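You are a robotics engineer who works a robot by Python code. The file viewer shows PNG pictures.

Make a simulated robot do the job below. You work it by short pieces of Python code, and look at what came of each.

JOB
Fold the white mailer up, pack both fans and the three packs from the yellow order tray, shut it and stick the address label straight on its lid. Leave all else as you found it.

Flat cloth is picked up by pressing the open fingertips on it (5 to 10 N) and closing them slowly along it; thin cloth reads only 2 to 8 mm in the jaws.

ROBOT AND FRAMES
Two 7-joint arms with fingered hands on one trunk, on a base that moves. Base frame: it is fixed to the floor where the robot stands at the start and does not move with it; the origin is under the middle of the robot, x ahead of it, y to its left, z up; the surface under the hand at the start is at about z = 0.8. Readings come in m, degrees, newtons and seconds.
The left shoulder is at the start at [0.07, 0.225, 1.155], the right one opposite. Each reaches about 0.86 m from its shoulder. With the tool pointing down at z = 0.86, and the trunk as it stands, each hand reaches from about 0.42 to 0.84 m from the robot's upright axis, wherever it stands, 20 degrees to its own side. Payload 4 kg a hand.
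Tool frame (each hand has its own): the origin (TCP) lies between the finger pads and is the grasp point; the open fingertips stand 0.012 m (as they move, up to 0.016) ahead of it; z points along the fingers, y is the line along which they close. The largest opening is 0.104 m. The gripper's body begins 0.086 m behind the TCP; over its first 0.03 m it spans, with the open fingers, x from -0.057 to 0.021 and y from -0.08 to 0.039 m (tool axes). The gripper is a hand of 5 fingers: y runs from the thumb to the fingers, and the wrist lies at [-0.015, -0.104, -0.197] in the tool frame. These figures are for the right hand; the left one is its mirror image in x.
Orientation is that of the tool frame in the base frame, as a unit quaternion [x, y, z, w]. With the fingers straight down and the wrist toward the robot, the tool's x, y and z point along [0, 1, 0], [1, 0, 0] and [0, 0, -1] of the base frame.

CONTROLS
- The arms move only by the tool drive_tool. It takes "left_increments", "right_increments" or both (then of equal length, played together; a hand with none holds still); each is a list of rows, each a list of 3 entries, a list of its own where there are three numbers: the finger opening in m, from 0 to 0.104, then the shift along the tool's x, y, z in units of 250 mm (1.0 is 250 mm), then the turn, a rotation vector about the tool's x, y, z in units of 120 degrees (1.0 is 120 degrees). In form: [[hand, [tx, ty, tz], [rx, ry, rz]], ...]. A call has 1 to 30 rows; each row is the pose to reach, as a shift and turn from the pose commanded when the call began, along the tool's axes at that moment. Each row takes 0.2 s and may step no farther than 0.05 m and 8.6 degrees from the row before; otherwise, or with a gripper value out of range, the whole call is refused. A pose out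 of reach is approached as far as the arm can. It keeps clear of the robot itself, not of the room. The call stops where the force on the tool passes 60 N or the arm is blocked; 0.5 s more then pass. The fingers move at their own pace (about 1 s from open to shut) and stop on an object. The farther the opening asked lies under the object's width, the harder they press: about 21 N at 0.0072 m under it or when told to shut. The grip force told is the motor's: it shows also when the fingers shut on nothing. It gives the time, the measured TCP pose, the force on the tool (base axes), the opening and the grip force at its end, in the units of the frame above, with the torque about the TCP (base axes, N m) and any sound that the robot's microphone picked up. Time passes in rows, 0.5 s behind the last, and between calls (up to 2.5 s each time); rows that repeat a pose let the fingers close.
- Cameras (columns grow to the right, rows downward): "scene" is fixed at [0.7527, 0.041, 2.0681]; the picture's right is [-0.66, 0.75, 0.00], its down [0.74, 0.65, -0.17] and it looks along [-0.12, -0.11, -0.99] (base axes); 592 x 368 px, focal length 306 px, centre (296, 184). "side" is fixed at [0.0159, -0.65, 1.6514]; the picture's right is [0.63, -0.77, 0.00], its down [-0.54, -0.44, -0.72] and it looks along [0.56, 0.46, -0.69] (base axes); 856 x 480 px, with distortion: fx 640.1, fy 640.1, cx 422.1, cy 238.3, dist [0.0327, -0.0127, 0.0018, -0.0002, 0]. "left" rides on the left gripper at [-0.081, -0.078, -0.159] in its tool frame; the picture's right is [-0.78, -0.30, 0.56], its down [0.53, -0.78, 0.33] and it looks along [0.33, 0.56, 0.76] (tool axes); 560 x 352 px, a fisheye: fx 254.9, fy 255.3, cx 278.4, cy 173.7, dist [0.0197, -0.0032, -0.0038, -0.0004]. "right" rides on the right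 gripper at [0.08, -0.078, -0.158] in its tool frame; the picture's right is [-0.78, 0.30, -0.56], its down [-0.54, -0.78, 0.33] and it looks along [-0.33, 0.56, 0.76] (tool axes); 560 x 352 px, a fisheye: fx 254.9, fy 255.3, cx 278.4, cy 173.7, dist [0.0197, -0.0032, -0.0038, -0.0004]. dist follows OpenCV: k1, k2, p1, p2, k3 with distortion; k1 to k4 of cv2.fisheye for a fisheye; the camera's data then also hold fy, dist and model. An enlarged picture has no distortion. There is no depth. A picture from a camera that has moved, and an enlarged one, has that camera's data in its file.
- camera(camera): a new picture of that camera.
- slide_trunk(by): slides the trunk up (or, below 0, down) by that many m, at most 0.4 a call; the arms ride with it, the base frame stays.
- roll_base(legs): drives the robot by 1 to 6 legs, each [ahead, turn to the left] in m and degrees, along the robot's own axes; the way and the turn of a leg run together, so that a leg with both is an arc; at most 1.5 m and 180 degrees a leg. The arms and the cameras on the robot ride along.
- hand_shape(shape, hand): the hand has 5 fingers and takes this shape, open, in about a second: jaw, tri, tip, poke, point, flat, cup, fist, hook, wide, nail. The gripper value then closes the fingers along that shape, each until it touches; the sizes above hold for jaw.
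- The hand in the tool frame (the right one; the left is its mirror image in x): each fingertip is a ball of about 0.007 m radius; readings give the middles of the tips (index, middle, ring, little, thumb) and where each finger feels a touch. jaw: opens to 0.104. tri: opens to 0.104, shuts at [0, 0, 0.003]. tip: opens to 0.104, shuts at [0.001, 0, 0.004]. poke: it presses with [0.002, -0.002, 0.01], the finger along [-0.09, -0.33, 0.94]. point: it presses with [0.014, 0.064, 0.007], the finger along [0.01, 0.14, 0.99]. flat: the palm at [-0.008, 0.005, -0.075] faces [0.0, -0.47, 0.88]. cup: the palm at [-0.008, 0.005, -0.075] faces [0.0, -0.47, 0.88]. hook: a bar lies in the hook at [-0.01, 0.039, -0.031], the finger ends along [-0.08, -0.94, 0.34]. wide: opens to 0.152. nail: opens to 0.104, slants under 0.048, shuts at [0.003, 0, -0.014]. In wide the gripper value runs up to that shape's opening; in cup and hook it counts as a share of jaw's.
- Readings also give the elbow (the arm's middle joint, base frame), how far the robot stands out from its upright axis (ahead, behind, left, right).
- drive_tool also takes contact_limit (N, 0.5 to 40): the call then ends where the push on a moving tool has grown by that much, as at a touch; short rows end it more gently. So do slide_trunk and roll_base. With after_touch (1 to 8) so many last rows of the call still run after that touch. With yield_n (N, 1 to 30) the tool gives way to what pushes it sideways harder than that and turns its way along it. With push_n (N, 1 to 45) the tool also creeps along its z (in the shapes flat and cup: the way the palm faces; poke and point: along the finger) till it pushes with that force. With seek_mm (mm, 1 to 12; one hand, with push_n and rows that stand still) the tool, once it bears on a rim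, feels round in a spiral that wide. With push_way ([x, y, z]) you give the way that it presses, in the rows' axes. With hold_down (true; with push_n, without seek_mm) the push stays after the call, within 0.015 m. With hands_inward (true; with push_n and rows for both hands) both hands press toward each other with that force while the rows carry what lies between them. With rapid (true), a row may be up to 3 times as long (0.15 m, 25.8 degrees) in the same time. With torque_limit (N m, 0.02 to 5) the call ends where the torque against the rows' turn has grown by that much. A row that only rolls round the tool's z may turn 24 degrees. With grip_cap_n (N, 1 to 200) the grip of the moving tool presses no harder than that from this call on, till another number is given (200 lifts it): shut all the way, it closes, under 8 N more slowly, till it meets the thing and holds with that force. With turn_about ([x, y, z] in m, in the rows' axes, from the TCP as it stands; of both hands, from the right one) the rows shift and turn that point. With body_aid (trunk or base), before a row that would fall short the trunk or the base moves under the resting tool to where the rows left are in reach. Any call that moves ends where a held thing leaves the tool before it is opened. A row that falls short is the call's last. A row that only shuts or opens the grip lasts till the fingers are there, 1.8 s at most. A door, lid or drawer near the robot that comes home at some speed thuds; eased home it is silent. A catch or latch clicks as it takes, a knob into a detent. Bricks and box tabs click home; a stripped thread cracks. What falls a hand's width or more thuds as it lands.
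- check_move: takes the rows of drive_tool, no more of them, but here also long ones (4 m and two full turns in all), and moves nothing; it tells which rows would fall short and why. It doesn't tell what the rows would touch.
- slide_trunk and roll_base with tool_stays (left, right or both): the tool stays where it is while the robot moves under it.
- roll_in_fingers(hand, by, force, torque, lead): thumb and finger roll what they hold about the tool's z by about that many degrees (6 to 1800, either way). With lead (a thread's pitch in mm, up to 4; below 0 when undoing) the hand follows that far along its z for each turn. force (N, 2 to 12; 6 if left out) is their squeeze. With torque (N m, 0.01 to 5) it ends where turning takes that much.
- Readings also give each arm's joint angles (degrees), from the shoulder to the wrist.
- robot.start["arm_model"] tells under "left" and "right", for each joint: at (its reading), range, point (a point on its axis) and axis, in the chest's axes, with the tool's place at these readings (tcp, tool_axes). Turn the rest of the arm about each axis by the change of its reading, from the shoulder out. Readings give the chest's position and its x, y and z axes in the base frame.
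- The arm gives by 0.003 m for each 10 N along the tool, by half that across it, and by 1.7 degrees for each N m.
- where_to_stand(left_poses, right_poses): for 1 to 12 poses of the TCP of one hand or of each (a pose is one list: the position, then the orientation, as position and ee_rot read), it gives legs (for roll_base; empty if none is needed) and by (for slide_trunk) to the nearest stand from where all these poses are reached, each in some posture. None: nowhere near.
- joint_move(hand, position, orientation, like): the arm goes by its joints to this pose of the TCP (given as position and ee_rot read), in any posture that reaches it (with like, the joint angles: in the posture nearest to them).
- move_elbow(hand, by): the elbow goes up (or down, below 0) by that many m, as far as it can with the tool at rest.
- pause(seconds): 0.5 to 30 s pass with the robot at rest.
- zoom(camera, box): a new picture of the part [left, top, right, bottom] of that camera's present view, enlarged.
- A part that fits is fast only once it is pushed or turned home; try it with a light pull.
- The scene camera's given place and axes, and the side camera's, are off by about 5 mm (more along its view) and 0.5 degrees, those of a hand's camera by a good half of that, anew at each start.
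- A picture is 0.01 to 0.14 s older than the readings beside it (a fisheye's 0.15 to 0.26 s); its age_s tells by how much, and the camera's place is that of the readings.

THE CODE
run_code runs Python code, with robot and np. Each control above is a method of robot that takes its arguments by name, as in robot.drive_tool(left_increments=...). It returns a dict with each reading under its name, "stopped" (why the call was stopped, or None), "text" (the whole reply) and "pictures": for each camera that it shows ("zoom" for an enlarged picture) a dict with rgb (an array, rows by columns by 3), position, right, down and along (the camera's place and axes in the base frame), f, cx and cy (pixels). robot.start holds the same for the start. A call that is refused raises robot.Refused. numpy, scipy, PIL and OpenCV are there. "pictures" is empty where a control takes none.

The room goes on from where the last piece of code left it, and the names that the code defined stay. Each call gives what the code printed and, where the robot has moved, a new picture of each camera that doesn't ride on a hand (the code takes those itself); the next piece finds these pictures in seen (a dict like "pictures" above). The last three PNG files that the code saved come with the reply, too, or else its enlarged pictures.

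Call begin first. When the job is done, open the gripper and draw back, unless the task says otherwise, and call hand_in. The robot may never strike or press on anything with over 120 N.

Request:
begin()

```text
The code runs in /workdir/runs/start0.
time_s: 0.0
left_position: [0.5547, 0.1052, 1.0803]
left_ee_rot: [0.707, 0.707, 0.0, 0.0]
left_force: [0.0, 0.4, 0.6]
left_moment: [0.03, -0.01, 0.02]
left_width: 0.1036
left_finger_force: 0.1
left_shape: jaw
left_fingertips: [[-0.0063, 0.0581, 0.0026], [0.0107, 0.059, 0.0036], [0.0278, 0.0597, 0.0], [0.0435, 0.0568, -0.019], [0.0007, -0.059, 0.0017]]
left_joint angles: [74.5, 24.9, -46.8, 107.1, 46.5, -112.1, 54.7]
left_elbow: [0.3706, 0.353, 1.0864]
right_position: [0.3633, -0.6216, 1.0174]
right_ee_rot: [0.707, 0.707, 0.0, 0.0]
right_force: [0.1, -1.0, 0.0]
right_moment: [-0.01, -0.05, 0.0]
right_width: 0.1035
right_finger_force: 0.0
right_shape: jaw
right_fingertips: [[0.0063, 0.0581, 0.0029], [-0.0105, 0.0598, 0.0046], [-0.0279, 0.0581, -0.0001], [-0.0436, 0.0567, -0.0187], [-0.0004, -0.0587, 0.0025]]
right_joint angles: [-29.7, 65.5, 66.2, 96.7, 80.4, -88.7, -15.7]
right_elbow: [0.0193, -0.5356, 1.0469]
trunk travel left (down, up): [-0.65, 0.29]
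robot x, y, heading: [0.0031, 0.002, 0.1]
stands out: [0.63, 0.27, 0.426, 0.683]
chest position: [0.0002, -0.0004, 1.1539]
chest axes: [[1.0, 0.0, -0.0001], [0.0, 1.0, 0.0002], [0.0001, -0.0002, 1.0]]
at 0 s; pictures: scene, side
```

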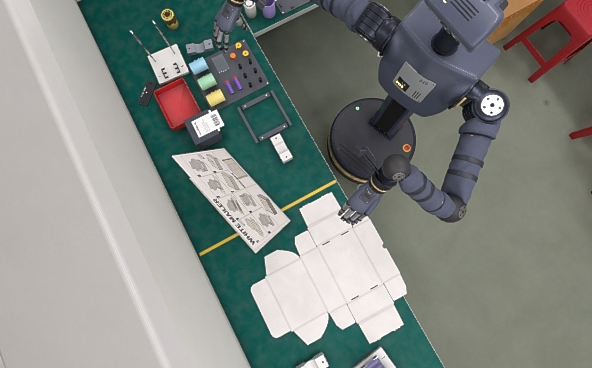

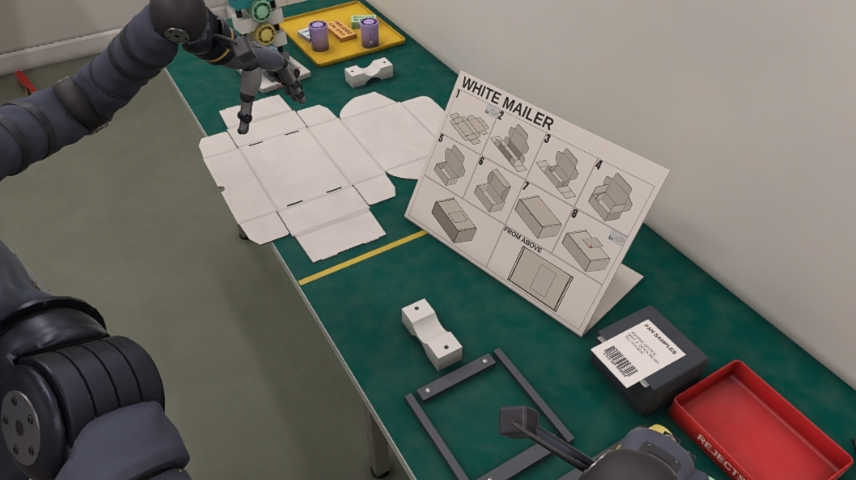

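```python
from PIL import Image
import json
def save(p,name):
    Image.fromarray(np.asarray(p['rgb']).astype(np.uint8)).save(name)
print(robot.start.keys())
r=robot.zoom(camera='side',box=[400,60,680,340]); save(r['pictures']['zoom'],'z1.png'); print(r['text']); print(r['pictures']['zoom']['rgb'].shape)
r=robot.zoom(camera='side',box=[440,80,580,220]); save(r['pictures']['zoom'],'z2.png')
r=robot.zoom(camera='side',box=[180,0,460,280]); save(r['pictures']['zoom'],'z3.png')
print(robot.start['arm_model'])
```

```text
dict_keys(['stopped', 'text', 'time_s', 'left_position', 'left_ee_rot', 'left_force', 'left_moment', 'left_width', 'left_finger_force', 'left_shape', 'left_fingertips', 'left_joint angles', 'left_elbow', 'right_position', 'right_ee_rot', 'right_force', 'right_moment', 'right_width', 'right_finger_force', 'right_shape', 'right_fingertips', 'right_joint angles', 'right_elbow', 'trunk travel left (down, up)', 'robot x, y, heading', 'stands out', 'chest position', 'chest axes', 'pictures', 'arm_model'])
1.71 times; it has an f, cx and cy of its own
(479, 856, 3)
{'left': {'at': [74.47, 24.87, -46.82, 107.09, 46.51, -112.14, 54.71], 'range': [[-66.0, 170.0], [-23.0, 147.0], [-147.0, 147.0], [2.0, 144.0], [-164.0, 164.0], [-115.0, 115.0], [-172.0, 172.0]], 'point': [[0.0698, 0.1552, 0.0001], [0.0698, 0.2252, 0.0], [0.1564, 0.2668, -0.024], [0.3679, 0.3507, -0.0686], [0.4073, 0.2799, -0.008], [0.4496, 0.1206, 0.1234], [0.4827, 0.1205, 0.0795]], 'axis': [[0.0, -1.0, 0.0002], [0.2676, 0.0002, 0.9635], [-0.8742, -0.4205, 0.2428], [0.0821, -0.621, -0.7795], [-0.2005, 0.7559, -0.6232], [-0.6518, -0.5779, -0.4912], [-0.6019, 0.0002, 0.7985]], 'slides': [False, False, False, False, False, False, False], 'tcp': [0.554, 0.1055, -0.0738], 'tool_axes': [[0.0, 1.0, -0.0003],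 [1.0, 0.0, 0.0002], [0.0002, -0.0003, -1.0]]}, 'right': {'at': [-29.75, 65.55, 66.18, 96.69, 80.4, -88.69, -15.69], 'range': [[-66.0, 170.0], [-23.0, 147.0], [-147.0, 147.0], [2.0, 144.0], [-164.0, 164.0], [-115.0, 115.0], [-172.0, 172.0]], 'point': [[0.0698, -0.1548, 0.0001], [0.0698, -0.2248, 0.0001], [0.0495, -0.3149, -0.0355], [0.0173, -0.5328, -0.108], [0.0927, -0.5786, -0.0582], [0.2576, -0.6355, 0.06], [0.2907, -0.6355, 0.0161]], 'axis': [[0.0, -1.0, 0.0002], [-0.8683, 0.0001, 0.4961], [-0.2053, -0.9104, -0.3593], [-0.612, -0.167, 0.773], [0.7825, -0.27, 0.5611], [-0.2155, -0.9628, -0.1629], [0.602, 0.0004, -0.7985]], 'slides': [False, False, False, False, False, False, False], 'tcp': [0.3621, -0.6204, -0.1372], 'tool_axes': [[-0.0005, 1.0, 0.0002], [1.0, 0.0005, 0.0002], [0.0002, 0.0002, -1.0]]}}
at 0 s; pictures: z1.png, z2.png, z3.png
```

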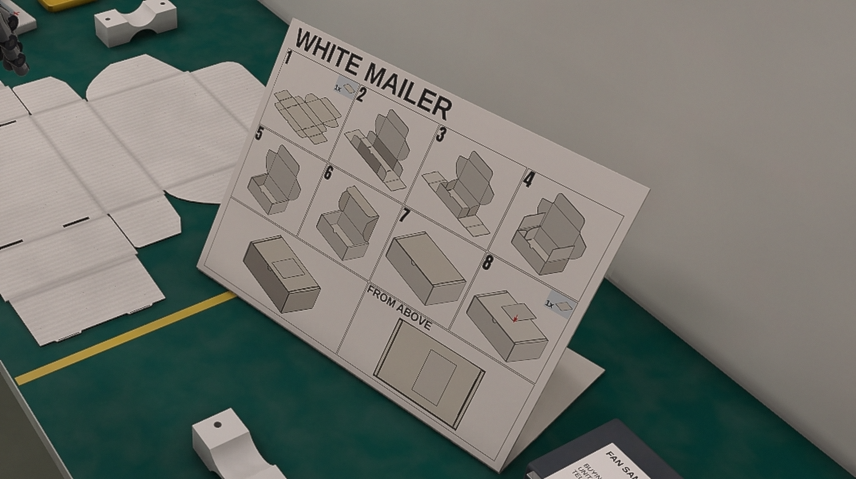

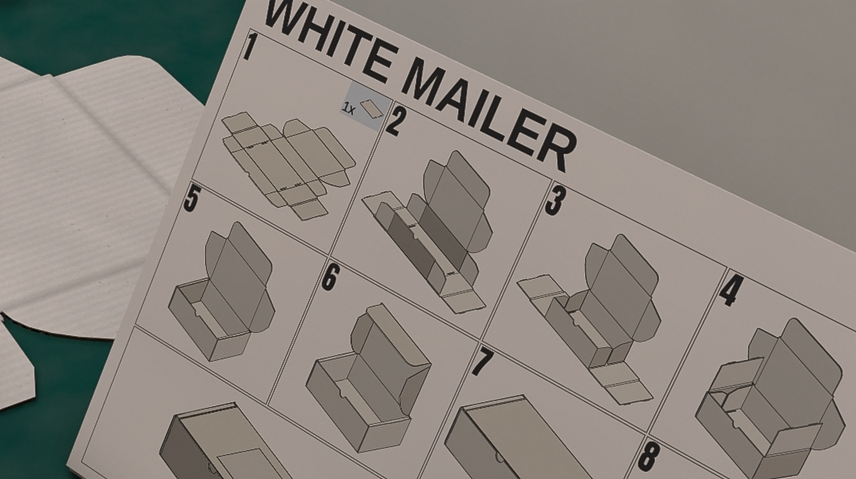

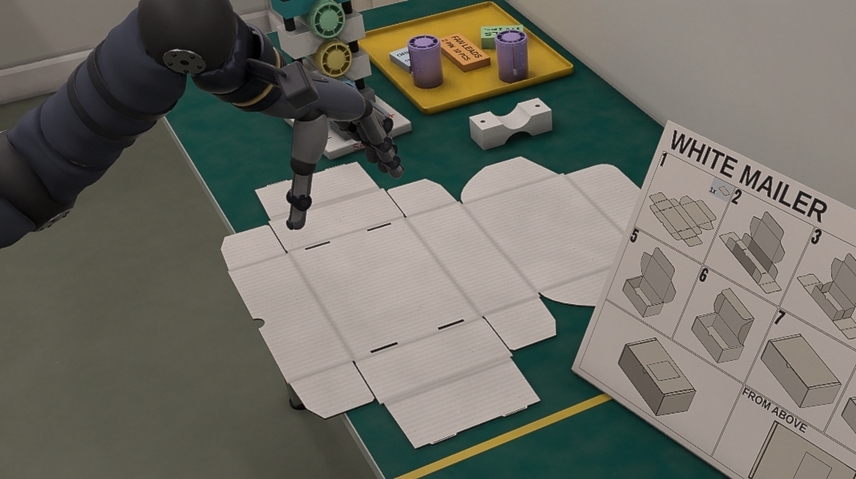

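```python
r=robot.zoom(camera='side',box=[445,105,545,185]); save(r['pictures']['zoom'],'z1.png')
r=robot.zoom(camera='side',box=[520,140,660,225]); save(r['pictures']['zoom'],'z2.png')
r=robot.zoom(camera='side',box=[420,140,560,240]); save(r['pictures']['zoom'],'z3.png')
```

```text
at 0 s; pictures: z1.png, z2.png, z3.png
```

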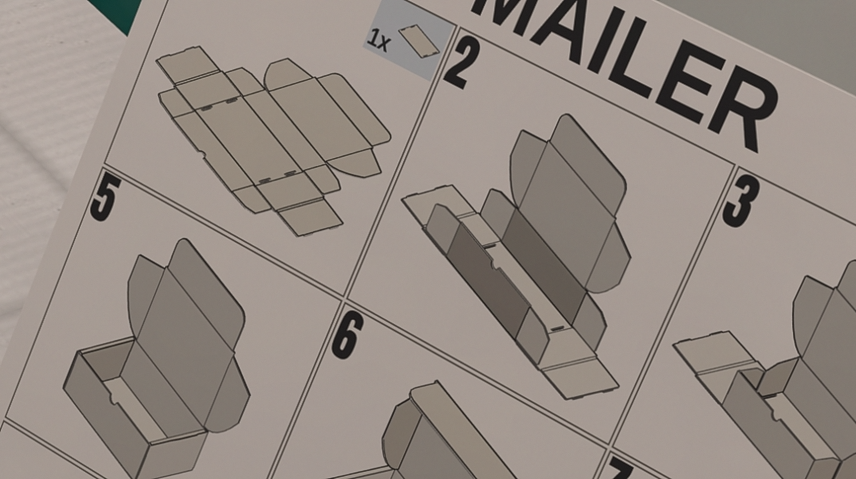

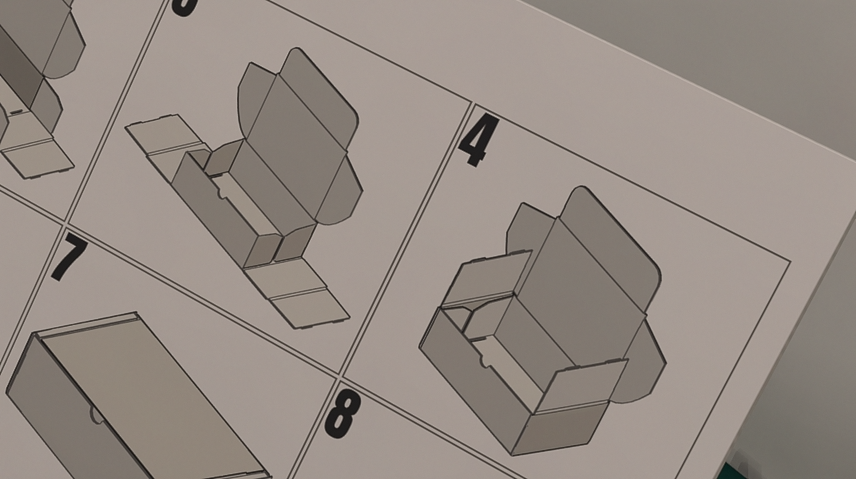

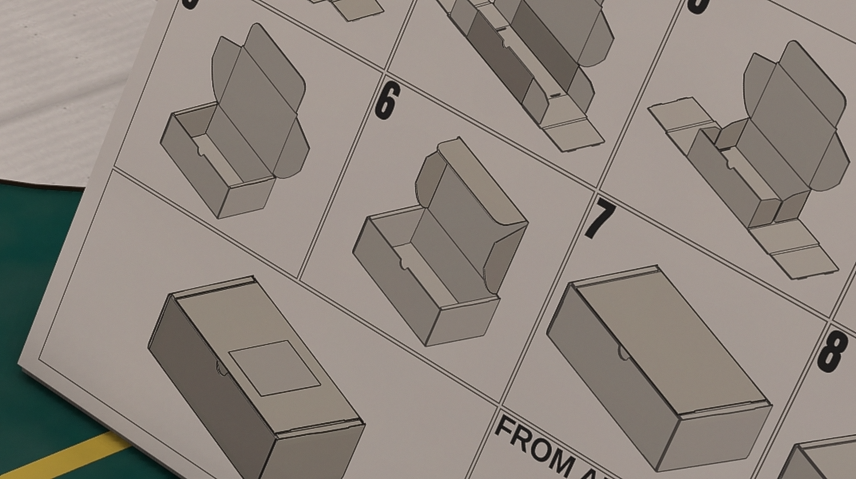

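```python
r=robot.zoom(camera='side',box=[480,190,660,320]); save(r['pictures']['zoom'],'z1.png')
r=robot.zoom(camera='side',box=[260,0,420,90]); save(r['pictures']['zoom'],'z2.png')
r=robot.zoom(camera='side',box=[560,290,740,420]); save(r['pictures']['zoom'],'z3.png')
```

```text
at 0 s; pictures: z1.png, z2.png, z3.png
```

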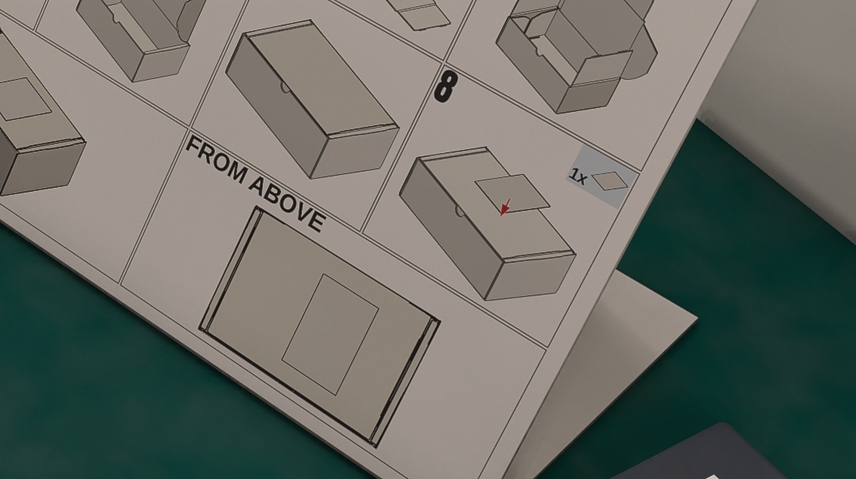

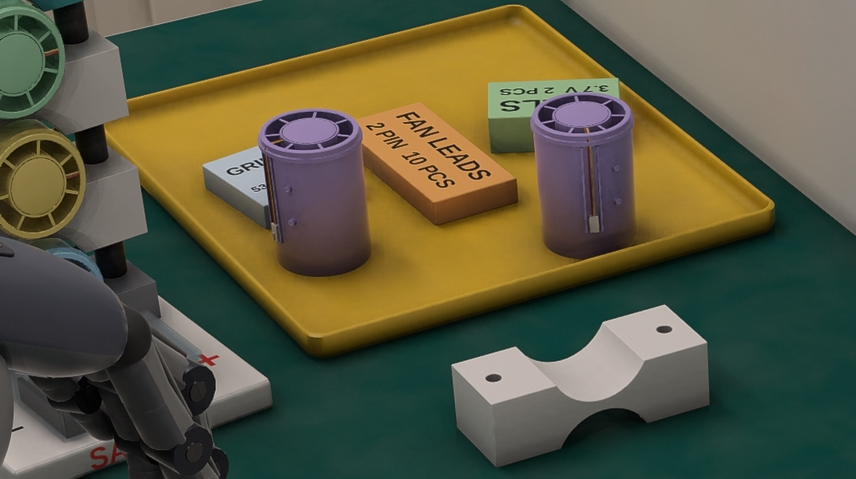

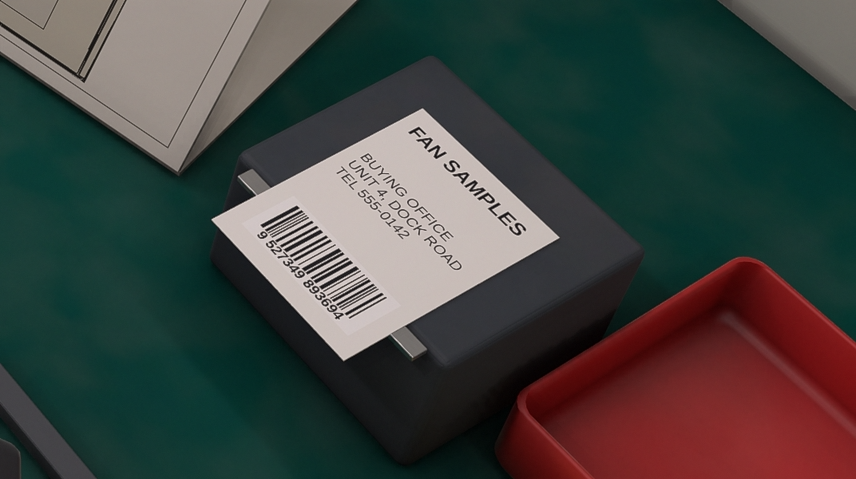

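```python
r=robot.zoom(camera='scene',box=[220,180,440,368]); save(r['pictures']['zoom'],'z1.png'); Z0=r['pictures']['zoom']
r=robot.camera(camera='left'); save(r['pictures']['left'],'z2.png')
print({k:v for k,v in r['pictures']['left'].items() if k!='rgb'})
r=robot.camera(camera='right'); save(r['pictures']['right'],'z3.png')
print({k:v for k,v in Z0.items() if k!='rgb'}, Z0['rgb'].shape)
print({k:v for k,v in robot.start['pictures']['side'].items() if k!='rgb'})
```

```text
{'position': array([0.4762, 0.0239, 1.2395]), 'right': array([-0.2951, -0.7759, -0.5577]), 'down': array([-0.7772,  0.5344, -0.3322]), 'along': array([ 0.5558,  0.3354, -0.7607]), 'f': 254.9, 'cx': 278.4, 'cy': 173.7, 'fy': 255.3, 'dist': array([ 0.0197, -0.0032, -0.0038, -0.0004]), 'model': 'fisheye', 'age_s': 0.182}
{'position': array([0.7527, 0.041 , 2.0681]), 'right': array([-0.6616,  0.7499,  0.    ]), 'down': array([ 0.7394,  0.6523, -0.1666]), 'along': array([-0.1249, -0.1102, -0.986 ]), 'f': 598.5, 'cx': 229.4, 'cy': 7.8, 'age_s': 0.109} (368, 592, 3)
{'position': array([ 0.0159, -0.65  ,  1.6514]), 'right': array([ 0.6324, -0.7747,  0.    ]), 'down': array([-0.5367, -0.4381, -0.7211]), 'along': array([ 0.5586,  0.456 , -0.6928]), 'f': 640.1, 'cx': 422.1, 'cy': 238.3, 'fy': 640.1, 'dist': array([ 0.0327, -0.0127,  0.0018, -0.0002,  0.    ]), 'model': 'radial', 'age_s': 0.084}
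at 0 s; pictures: z1.png, z2.png, z3.png
```

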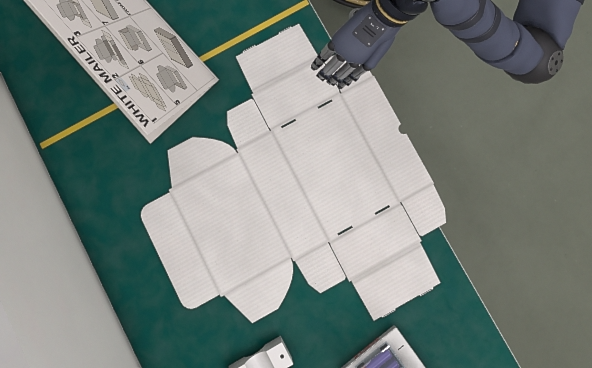

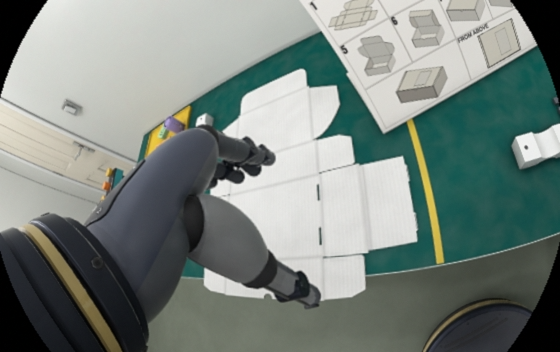

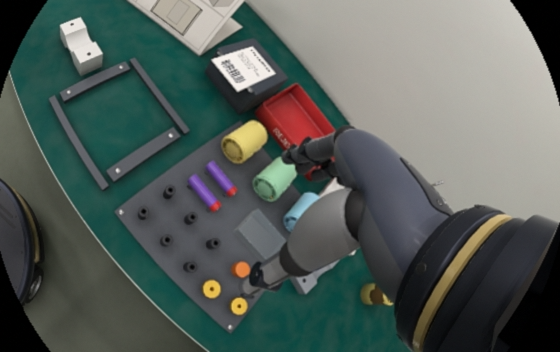

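```python
import cv2
from PIL import ImageDraw
from scipy.spatial.transform import Rotation as Rot
np.set_printoptions(precision=4,suppress=True,linewidth=160)
def proj(p,P):
    P=np.atleast_2d(np.array(P,float))-np.array(p['position'])
    x=P@np.array(p['right']); y=P@np.array(p['down']); z=P@np.array(p['along'])
    f=p['f']; fy=p.get('fy',f); m=p.get('model')
    if m=='fisheye':
        r=np.hypot(x,y)+1e-12; th=np.arctan2(r,z); k=p['dist']
        td=th*(1+k[0]*th**2+k[1]*th**4+k[2]*th**6+k[3]*th**8)
        a=x/r*td; b=y/r*td
    else:
        z=np.where(z>1e-3,z,1e-3)
        a=x/z; b=y/z
        if m=='radial':
            k1,k2,p1,p2,k3=p['dist']; r2=np.minimum(a*a+b*b,2.0)
            s=1+k1*r2+k2*r2**2+k3*r2**3
            a,b=a*s+2*p1*a*b+p2*(r2+2*a*a), b*s+p1*(r2+2*b*b)+2*p2*a*b
    return np.stack([f*a+p['cx'],fy*b+p['cy']],-1)
def ray(p,uv):
    u,v=uv; f=p['f']; fy=p.get('fy',f); m=p.get('model')
    a=(u-p['cx'])/f; b=(v-p['cy'])/fy
    if m=='fisheye':
        td=np.hypot(a,b)+1e-12; th=td; k=p['dist']
        for _ in range(30): th=td/(1+k[0]*th**2+k[1]*th**4+k[2]*th**6+k[3]*th**8)
        d=np.array([a/td*np.sin(th),b/td*np.sin(th),np.cos(th)])
    else:
        if m=='radial':
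            k1,k2,p1,p2,k3=p['dist']; a0,b0=a,b
            for _ in range(30):
                r2=a*a+b*b; s=1+k1*r2+k2*r2**2+k3*r2**3
                a,b=(a0-2*p1*a*b-p2*(r2+2*a*a))/s,(b0-p1*(r2+2*b*b)-2*p2*a*b)/s
        d=np.array([a,b,1.])
    w=d[0]*np.array(p['right'])+d[1]*np.array(p['down'])+d[2]*np.array(p['along'])
    return np.array(p['position']),w/np.linalg.norm(w)
def onz(p,uv,z):
    o,d=ray(p,uv); return o+d*(z-o[2])/d[2]
def tri(*obs):
    A=np.zeros((3,3)); b=np.zeros(3); rs=[]
    for p,uv in obs:
        o,d=ray(p,uv); M=np.eye(3)-np.outer(d,d); A+=M; b+=M@o; rs.append((o,M))
    X=np.linalg.solve(A,b)
    return X,[round(float(np.linalg.norm(M@(X-o))),4) for o,M in rs]
def zoom(cam,box,name=None):
    p=robot.zoom(camera=cam,box=[int(round(b)) for b in box])['pictures']['zoom']
    if name: save(p,name)
    return p
def cam(c,name=None):
    p=robot.camera(camera=c)['pictures'][c]
    if name: save(p,name)
    return p
def topview(p,c,half,z,ang=0,N=800,name=None,grid=0.05):
    # picture up = direction ang (deg), right = ang-90
    a=np.radians(ang); eu=np.array([np.cos(a),np.sin(a),0]); er=np.array([np.sin(a),-np.cos(a),0])
    s=np.linspace(-half,half,N); U,V=np.meshgrid(s,-s)
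    P=np.array([c[0],c[1],z])+U[...,None]*er+V[...,None]*eu
    uv=proj(p,P.reshape(-1,3)).reshape(N,N,2).astype(np.float32)-0.5
    im=cv2.remap(np.asarray(p['rgb']).astype(np.uint8),uv[...,0],uv[...,1],cv2.INTER_CUBIC)
    if name: Image.fromarray(im).save(name)
    return im
S0=robot.start['pictures']['scene']; D0=robot.start['pictures']['side']
print(onz(S0,(445,366),0.8),onz(S0,(335,181),0.8),onz(S0,(250,35),0.8))
print(onz(D0,(300,284),0.8),onz(D0,(410,478),0.8),onz(D0,(168,72),0.8))
print(tri((S0,(335,182)),(D0,(300,283))))
topview(S0,(0.55,0.1),0.9,0.8,name='z1.png')
topview(D0,(0.55,0.1),0.9,0.8,name='z2.png')
```

```text
[0.7443 0.7931 0.8   ] [0.4737 0.014  0.8   ] [ 0.2121 -0.7172  0.8   ]
[0.4735 0.0048 0.8   ] [ 0.3233 -0.3776  0.8   ] [0.7691 0.8216 0.8   ]
(array([0.4774, 0.0147, 0.7924]), [0.0028, 0.0028])
at 0 s; pictures: z1.png, z2.png
```

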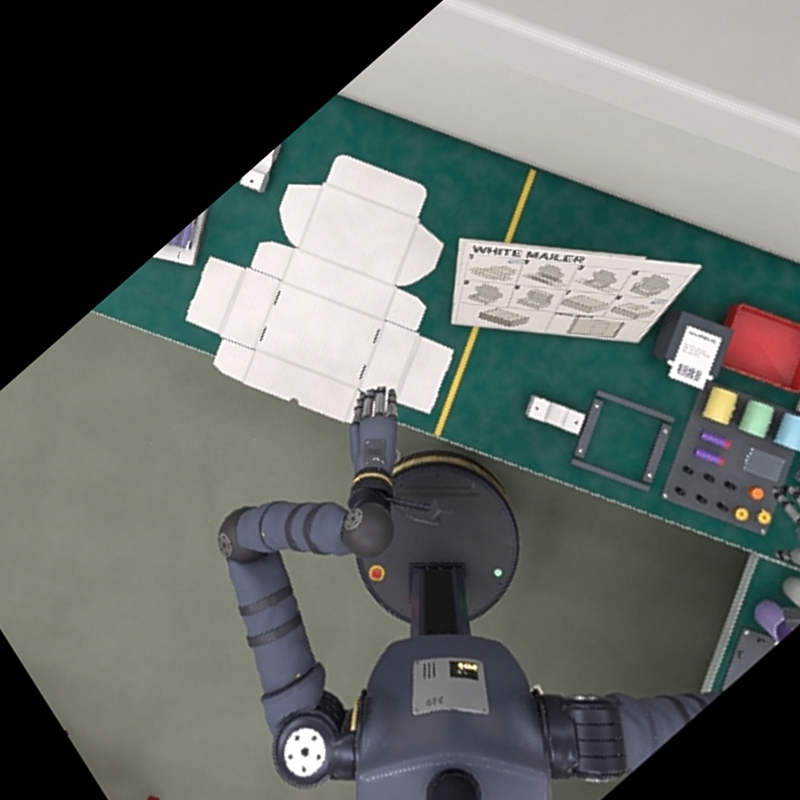

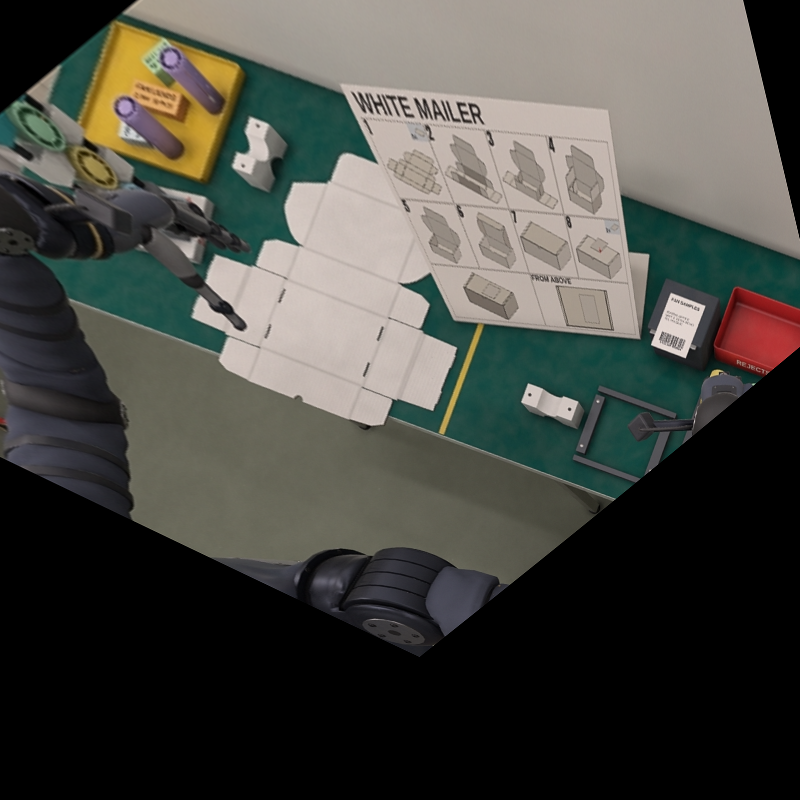

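```python
pz=zoom('scene',[225,185,425,355],'z3.png')
def gridview(p,c,half,z,ang,name,N=1000,step=0.05):
    im=Image.fromarray(topview(p,c,half,z,ang,N)); d=ImageDraw.Draw(im)
    k=int(half/step)
    for i in range(-k,k+1):
        q=(i*step/half+1)/2*(N-1)
        d.line([(q,0),(q,12)],fill=(255,0,0)); d.line([(0,q),(12,q)],fill=(255,0,0))
        d.text((q-10,14),'%.2f'%(-i*step),fill=(255,0,0)); d.text((14,q-5),'%.2f'%(-i*step),fill=(255,0,0))
    im.save(name)
gridview(pz,(0.75,0.25),0.35,0.803,-19.5,'z1.png')
pz2=zoom('side',[180,70,480,280])
gridview(pz2,(0.75,0.25),0.35,0.803,-19.5,'z2.png')
```

```text
at 0 s; pictures: z3.png, z1.png, z2.png
```

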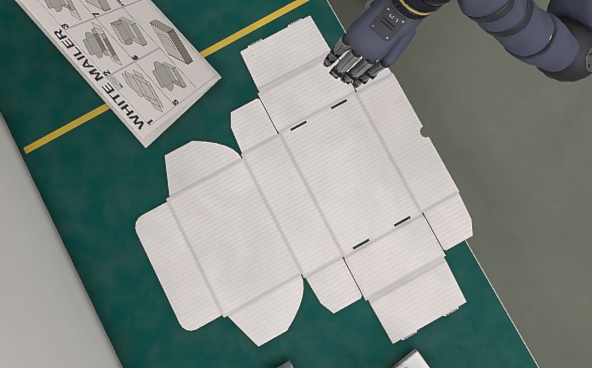

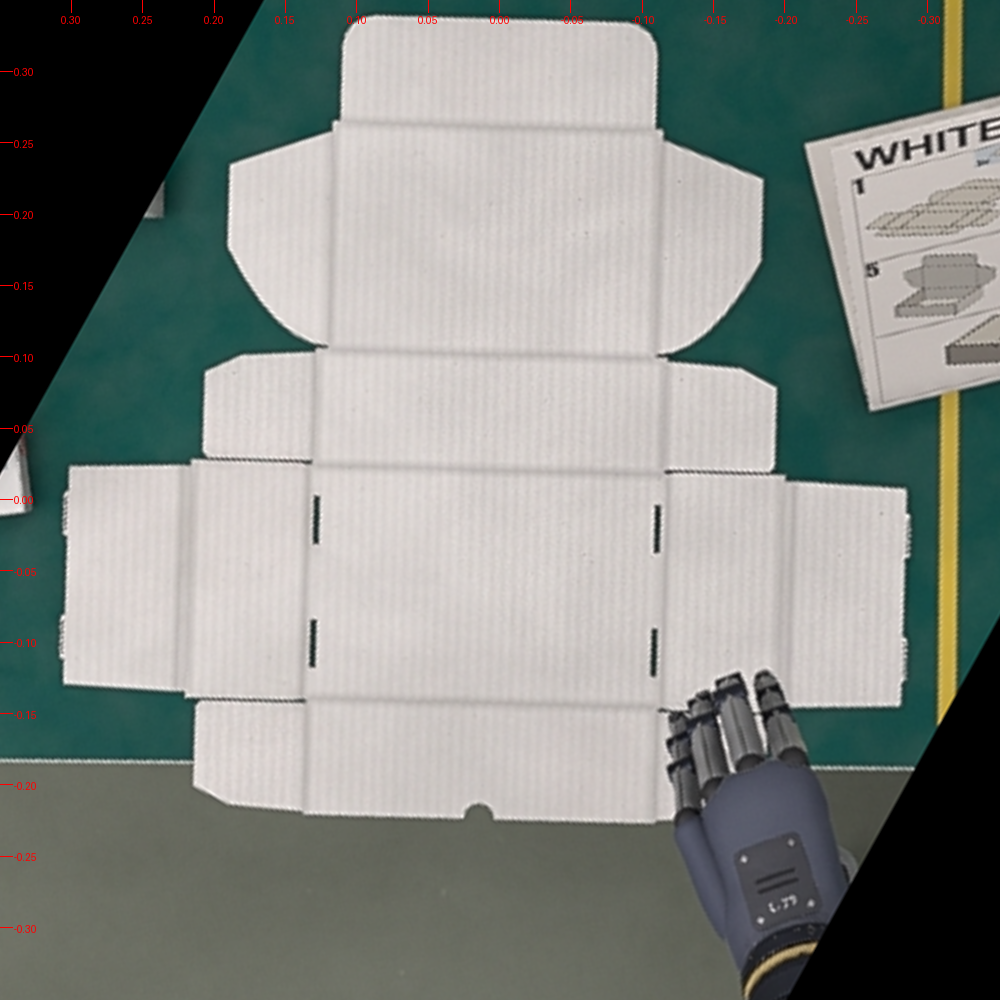

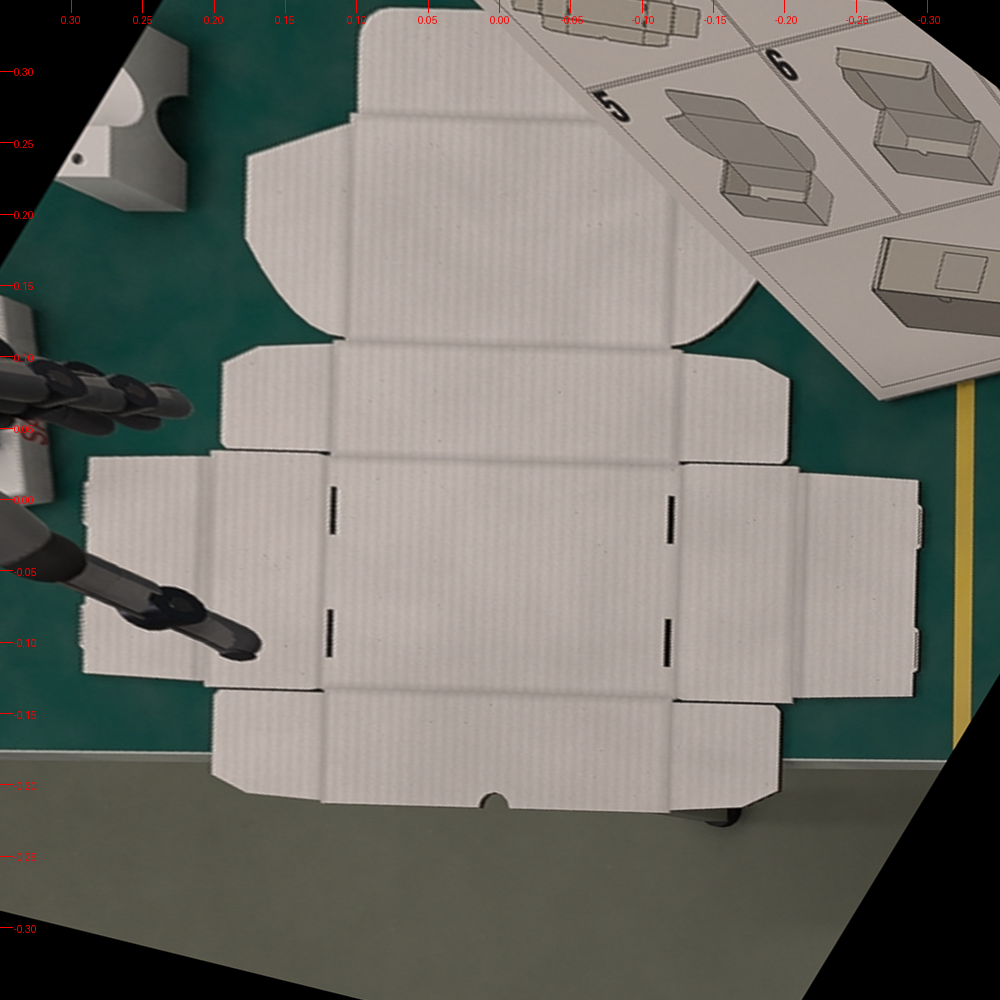

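```python
import time
print('board TL',tri((S0,(254,253)),(D0,(461,69))))
print('board TR',tri((S0,(172,155)),(D0,(669,169))))
print('board BL',tri((S0,(291,222)),(D0,(404,215))))
zoom('side',[180,0,340,110],'z1.png')
zoom('side',[270,170,440,280],'z2.png')
zoom('side',[300,70,470,190],'z3.png')
```

```text
board TL (array([ 0.8864, -0.0271,  1.0575]), [0.0038, 0.0038])
board TR (array([ 0.8297, -0.4528,  1.0673]), [0.0026, 0.0026])
board BL (array([ 0.7283, -0.015 ,  0.7996]), [0.0053, 0.0053])
at 0 s; pictures: z1.png, z2.png, z3.png
```

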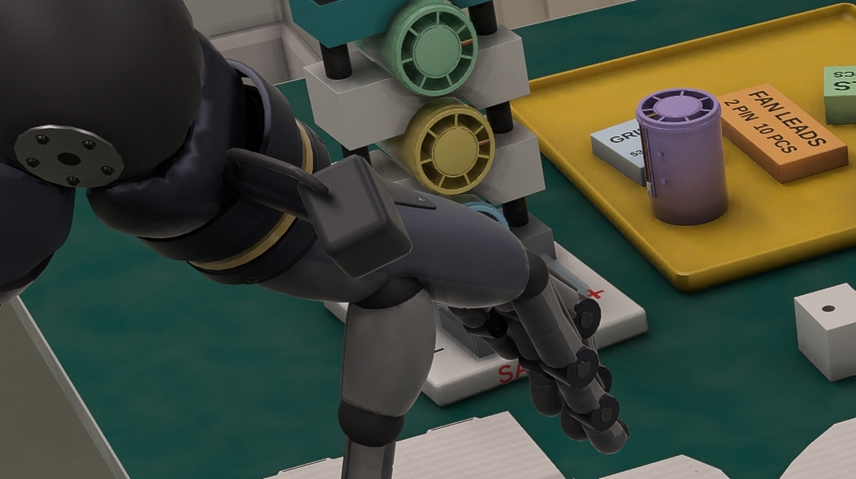

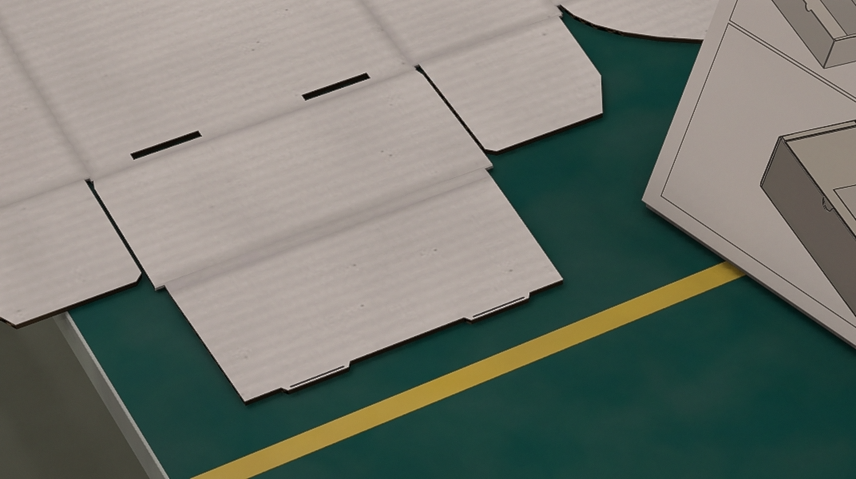

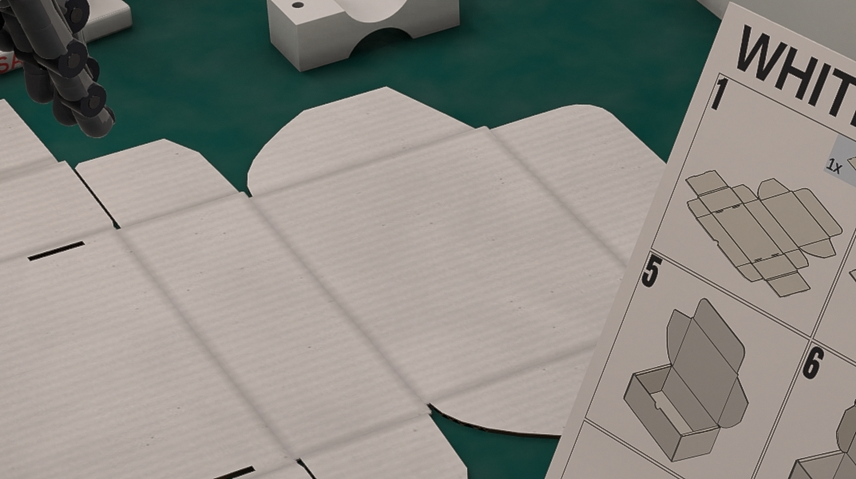

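```python
ST=dict(robot.start)
def upd(r):
    for k,v in r.items():
        if k not in('pictures',): ST[k]=v
    return r
ANG=-20.8
def Rz(a): return Rot.from_euler('z',a,degrees=True).as_matrix()
def Rx(a): return Rot.from_euler('x',a,degrees=True).as_matrix()
def Ry(a): return Rot.from_euler('y',a,degrees=True).as_matrix()
RW=Rz(ANG)
OW=np.array([0.75,0.25,0.8])+Rz(-19.5)@np.array([-0.058,0.005,0])
def toB(p): return OW+np.array(p,float)@RW.T
def toW(p): return (np.array(p,float)-OW)@RW
DOWN=np.array([[0,1,0],[1,0,0],[0,0,-1.]]).T
def pose(h):
    return toW(ST[h+'_position']), RW.T@Rot.from_quat(ST[h+'_ee_rot']).as_matrix()
def force(h): return RW.T@np.array(ST[h+'_force'])
def tips(h):
    p,R=pose(h); return p+np.array(ST[h+'_fingertips'])@R.T
GR={'left':0.104,'right':0.104}
def rep(hs=('left','right'),r=None):
    for h in ([hs] if isinstance(hs,str) else hs):
        p,R=pose(h)
        print(h,'p',p,'z',R[:,2].round(2),'y',R[:,1].round(2),'F',force(h).round(1),'w',ST[h+'_width'],'gf',ST[h+'_finger_force'],'q',ST[h+'_joint angles'])
def extra(r):
    out=[]
    for l in r['text'].split('\n'):
        k=l.split(':')[0]
        if any(k.endswith(s) for s in ('_position','_ee_rot','_force','_moment','_width','_shape','_fingertips','_joint angles','_elbow')) or k in('time_s','trunk travel left (down, up)','robot x, y, heading','stands out','chest position','chest axes'): continue
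        out.append(l)
    return ' | '.join(out)
def interp(p0,R0,g0,wps,step,astep):
    out=[]
    for wp in wps:
        p,R,g=wp[:3]
        p=p0 if p is None else np.array(p,float); R=R0 if R is None else R; g=g0 if g is None else g
        rv=Rot.from_matrix(R0.T@R).as_rotvec()
        n=max(1,int(np.ceil(max(np.linalg.norm(p-p0)/step,np.degrees(np.linalg.norm(rv))/astep)-1e-6)))
        if len(wp)>3: n=max(n,wp[3])
        for i in range(1,n+1):
            t=i/n; out.append((p0+(p-p0)*t,R0@Rot.from_rotvec(rv*t).as_matrix(),g))
        p0,R0,g0=p,R,g
    return out
def mkrows(p0,R0,pts):
    return [[float(g),[float(x) for x in R0.T@(p-p0)/0.25],[float(x) for x in np.degrees(Rot.from_matrix(R0.T@R).as_rotvec())/120]] for p,R,g in pts]
def cmdpose(h):
    p,R=pose(h); F=force(h)
    if np.linalg.norm(F)>2.0:
        f=R.T@F; p=p-R@(f*np.array([0.00015,0.00015,0.0003]))
    return p,R
def go(left=None,right=None,step=0.03,astep=7,quiet=False,**kw):
    W={h:w for h,w in(('left',left),('right',right)) if w is not None}
    base={h:cmdpose(h) for h in W}
    P={h:interp(*base[h],GR[h],W[h],step,astep) for h in W}
    n=max(len(v) for v in P.values())
    for h in P: P[h]+= [P[h][-1]]*(n-len(P[h]))
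    i=0
    while i<n:
        a={h+'_increments':mkrows(*base[h],P[h][i:i+30]) for h in P}
        r=upd(robot.drive_tool(**a,**kw))
        for h in P:
            base[h]=P[h][min(i+30,n)-1][:2]; GR[h]=P[h][min(i+30,n)-1][2]
        e=extra(r)
        if e and not quiet: print('  >',e)
        if r['stopped']:
            print('  STOPPED',r['stopped']); break
        i+=30
    if not quiet: rep(list(W))
    return r
def chk(h,wps):
    p0,R0=pose(h)
    rows=mkrows(p0,R0,[(np.array(w[0],float),w[1],GR[h]) for w in wps])
    r=robot.check_move(**{h+'_increments':rows}); return r['text']
def shape(h,s):
    r=upd(robot.hand_shape(shape=s,hand=h)); GR[h]=0.152 if s=='wide' else 0.104; return r
r=upd(robot.slide_trunk(by=0.22)); print(r['text']); print(OW); rep()
```

```text
time_s: 3.4
left_position: [0.555, 0.104, 1.3006]
left_ee_rot: [0.707, 0.707, 0.0, 0.0]
left_force: [-0.4, 0.8, 0.4]
left_moment: [-0.02, 0.0, -0.03]
left_width: 0.1036
left_finger_force: 0.1
left_shape: jaw
left_fingertips: [[-0.0063, 0.0581, 0.0026], [0.0107, 0.059, 0.0036], [0.0278, 0.0597, 0.0], [0.0435, 0.0568, -0.019], [0.0007, -0.059, 0.0017]]
left_joint angles: [74.6, 24.8, -47.0, 107.0, 46.6, -112.1, 54.8]
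left_elbow: [0.3682, 0.352, 1.3059]
right_position: [0.3631, -0.6221, 1.2365]
right_ee_rot: [0.707, 0.707, 0.0, -0.001]
right_force: [-0.1, -0.2, 0.5]
right_moment: [0.0, 0.02, 0.01]
right_width: 0.1035
right_finger_force: 0.2
right_shape: jaw
right_fingertips: [[0.0063, 0.0581, 0.0029], [-0.0105, 0.0598, 0.0046], [-0.0279, 0.0581, -0.0001], [-0.0436, 0.0567, -0.0187], [-0.0004, -0.0587, 0.0025]]
right_joint angles: [-29.9, 65.6, 66.3, 96.6, 80.5, -88.6, -15.7]
right_elbow: [0.0184, -0.5334, 1.2663]
trunk travel left (down, up): [-0.87, 0.07]
robot x, y, heading: [0.0031, 0.002, 0.1]
stands out: [0.631, 0.27, 0.425, 0.684]
chest position: [0.0002, -0.0012, 1.3744]
chest axes: [[1.0, 0.0, -0.0005], [0.0, 1.0, 0.0004], [0.0005, -0.0004, 1.0]]
[0.697  0.2741 0.8   ]
left p [-0.0723 -0.2094  0.5006] z [ 0.  0. -1.] y [0.93 0.36 0.  ] F [-0.7  0.6  0.4] w 0.1036 gf 0.1 q [74.6, 24.8, -47.0, 107.0, 46.6, -112.1, 54.8]
right p [ 0.0061 -0.9563  0.4365] z [-0.  0. -1.] y [ 0.93  0.36 -0.  ] F [-0.  -0.2  0.5] w 0.1035 gf 0.2 q [-29.9, 65.6, 66.3, 96.6, 80.5, -88.6, -15.7]
at 3 s; pictures: scene, side
```

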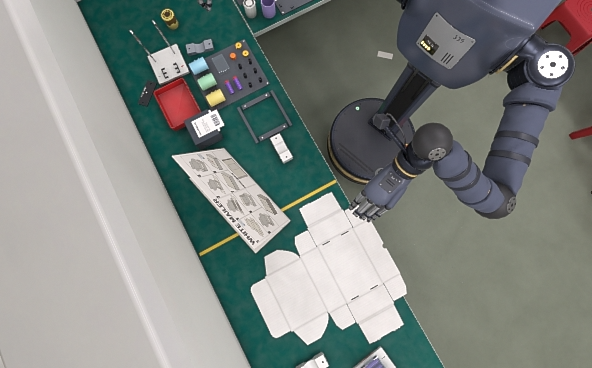

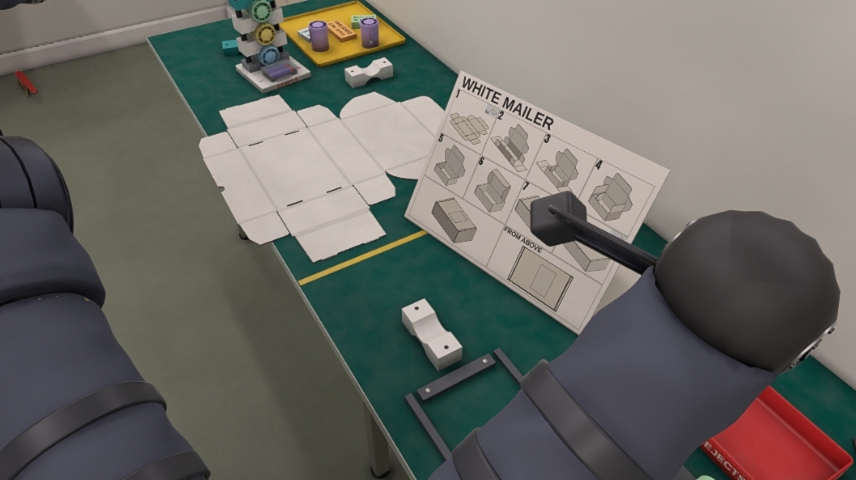

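```python
def rob():
    x,y,h=ST['robot x, y, heading']; return toW([x,y,0.8])[:2], h-ANG
print(rob())
r=upd(robot.roll_base(legs=[[0,69.1],[0.502,0],[0,-90]])); print(extra(r),r['stopped']); print(rob()); rep()
```

```text
(array([-0.5521, -0.5007]), 20.900000000000002)
 None
(array([-0.5518, -0.0044]), -0.1999999999999993)
left p [0.0038 0.0971 0.5007] z [ 0.  0. -1.] y [ 1.   -0.01  0.  ] F [-0.9 -1.4  0. ] w 0.1036 gf 0.1 q [74.6, 24.9, -46.8, 107.0, 46.6, -112.2, 54.7]
right p [-0.1925 -0.6288  0.4373] z [ 0.  0. -1.] y [ 1.   -0.01  0.  ] F [-0.1  0.2 -0.6] w 0.1035 gf 0.1 q [-29.7, 65.6, 66.2, 96.6, 80.4, -88.8, -15.7]
at 13 s; pictures: scene, side
```

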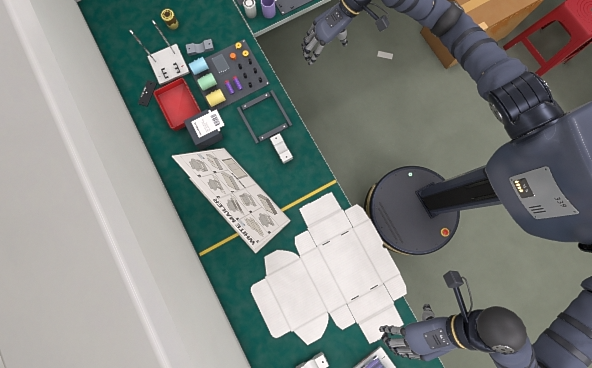

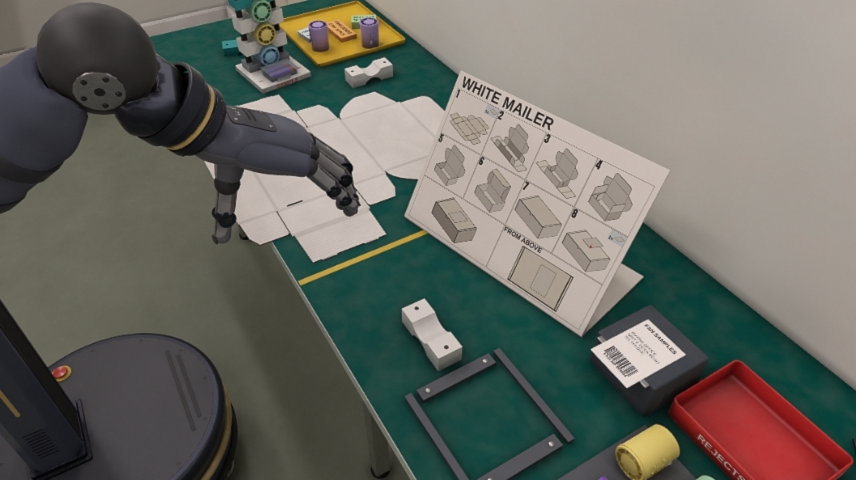

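```python
ims=[]
def snap(lbl):
    p=zoom('side',[150,70,430,260]); im=Image.fromarray(p['rgb']).crop((100,0,756,479)).resize((400,292)); ImageDraw.Draw(im).text((5,5),lbl,fill=(255,255,0)); ims.append(im)
    print(lbl,ST['right_width'],np.array(ST['right_fingertips']).round(3).tolist())
def grip(h,g,n=1,**kw):
    GR[h]=g; r=upd(robot.drive_tool(**{h+'_increments':[[g,[0,0,0],[0,0,0]]]*n},**kw)); return r
for s in ['jaw','tri','tip','nail','poke','point','flat','hook']:
    shape('right',s); snap(s+' open')
    if s in('jaw','tip','nail','hook'):
        if s=='nail':
            grip('right',0.04,3); snap('nail .04')
        grip('right',0.0,5); snap(s+' shut')
def sheet(ims,cols,name):
    w,h=ims[0].size; rows=(len(ims)+cols-1)//cols
    S=Image.new('RGB',(w*cols,h*rows))
    for i,im in enumerate(ims): S.paste(im,((i%cols)*w,(i//cols)*h))
    S.save(name)
sheet(ims[:9],3,'z1.png'); sheet(ims[9:],3,'z2.png')
shape('right','jaw')
```

```text
jaw open 0.1035 [[0.006, 0.058, 0.003], [-0.01, 0.06, 0.005], [-0.028, 0.058, -0.0], [-0.044, 0.057, -0.019], [-0.0, -0.059, 0.002]]
jaw shut 0.0 [[0.008, 0.002, 0.004], [-0.012, 0.0, 0.003], [-0.027, 0.004, 0.001], [-0.044, 0.006, -0.012], [-0.001, 0.001, 0.0]]
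tri open 0.0974 [[0.009, 0.055, 0.004], [-0.009, 0.056, 0.005], [-0.023, -0.009, -0.052], [-0.036, -0.01, -0.058], [0.0, -0.056, 0.002]]
tip open 0.0908 [[0.001, 0.058, 0.002], [-0.009, -0.002, -0.044], [-0.025, -0.008, -0.055], [-0.036, -0.009, -0.062], [0.001, -0.06, 0.001]]
tip shut 0.0002 [[0.001, 0.001, 0.003], [-0.008, -0.003, -0.054], [-0.026, -0.008, -0.062], [-0.036, -0.008, -0.066], [-0.004, -0.005, 0.003]]
nail open 0.0946 [[-0.0, 0.055, 0.004], [-0.009, -0.004, -0.048], [-0.024, -0.005, -0.057], [-0.036, -0.007, -0.065], [0.0, -0.055, 0.002]]
nail .04 0.0398 [[0.002, 0.028, -0.015], [-0.009, -0.004, -0.048], [-0.025, -0.007, -0.055], [-0.036, -0.009, -0.063], [0.001, -0.028, -0.015]]
nail shut 0.0002 [[0.004, 0.003, -0.014], [-0.009, -0.003, -0.054], [-0.024, -0.007, -0.062], [-0.036, -0.008, -0.068], [0.002, -0.006, -0.015]]
poke open 0.0002 [[0.002, 0.003, 0.005], [-0.01, -0.004, -0.043], [-0.025, -0.007, -0.049], [-0.038, -0.008, -0.056], [0.011, 0.0, -0.039]]
point open 0.0959 [[0.014, 0.063, -0.001], [-0.01, -0.007, -0.055], [-0.025, -0.011, -0.057], [-0.037, -0.011, -0.062], [0.018, 0.035, -0.028]]
flat open 0.0 [[0.012, 0.095, -0.022], [-0.012, 0.099, -0.012], [-0.032, 0.088, -0.015], [-0.056, 0.068, -0.029], [0.041, 0.057, -0.048]]
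hook open 0.04 [[0.008, 0.037, -0.014], [-0.01, 0.04, -0.008], [-0.028, 0.034, -0.015], [-0.047, 0.026, -0.028], [0.049, 0.049, -0.042]]
hook shut 0.0003 [[0.008, 0.002, -0.059], [-0.011, 0.002, -0.056], [-0.027, 0.0, -0.061], [-0.044, -0.002, -0.063], [0.039, 0.053, -0.043]]
at 42 s; pictures: scene, side, z1.png, z2.png
```

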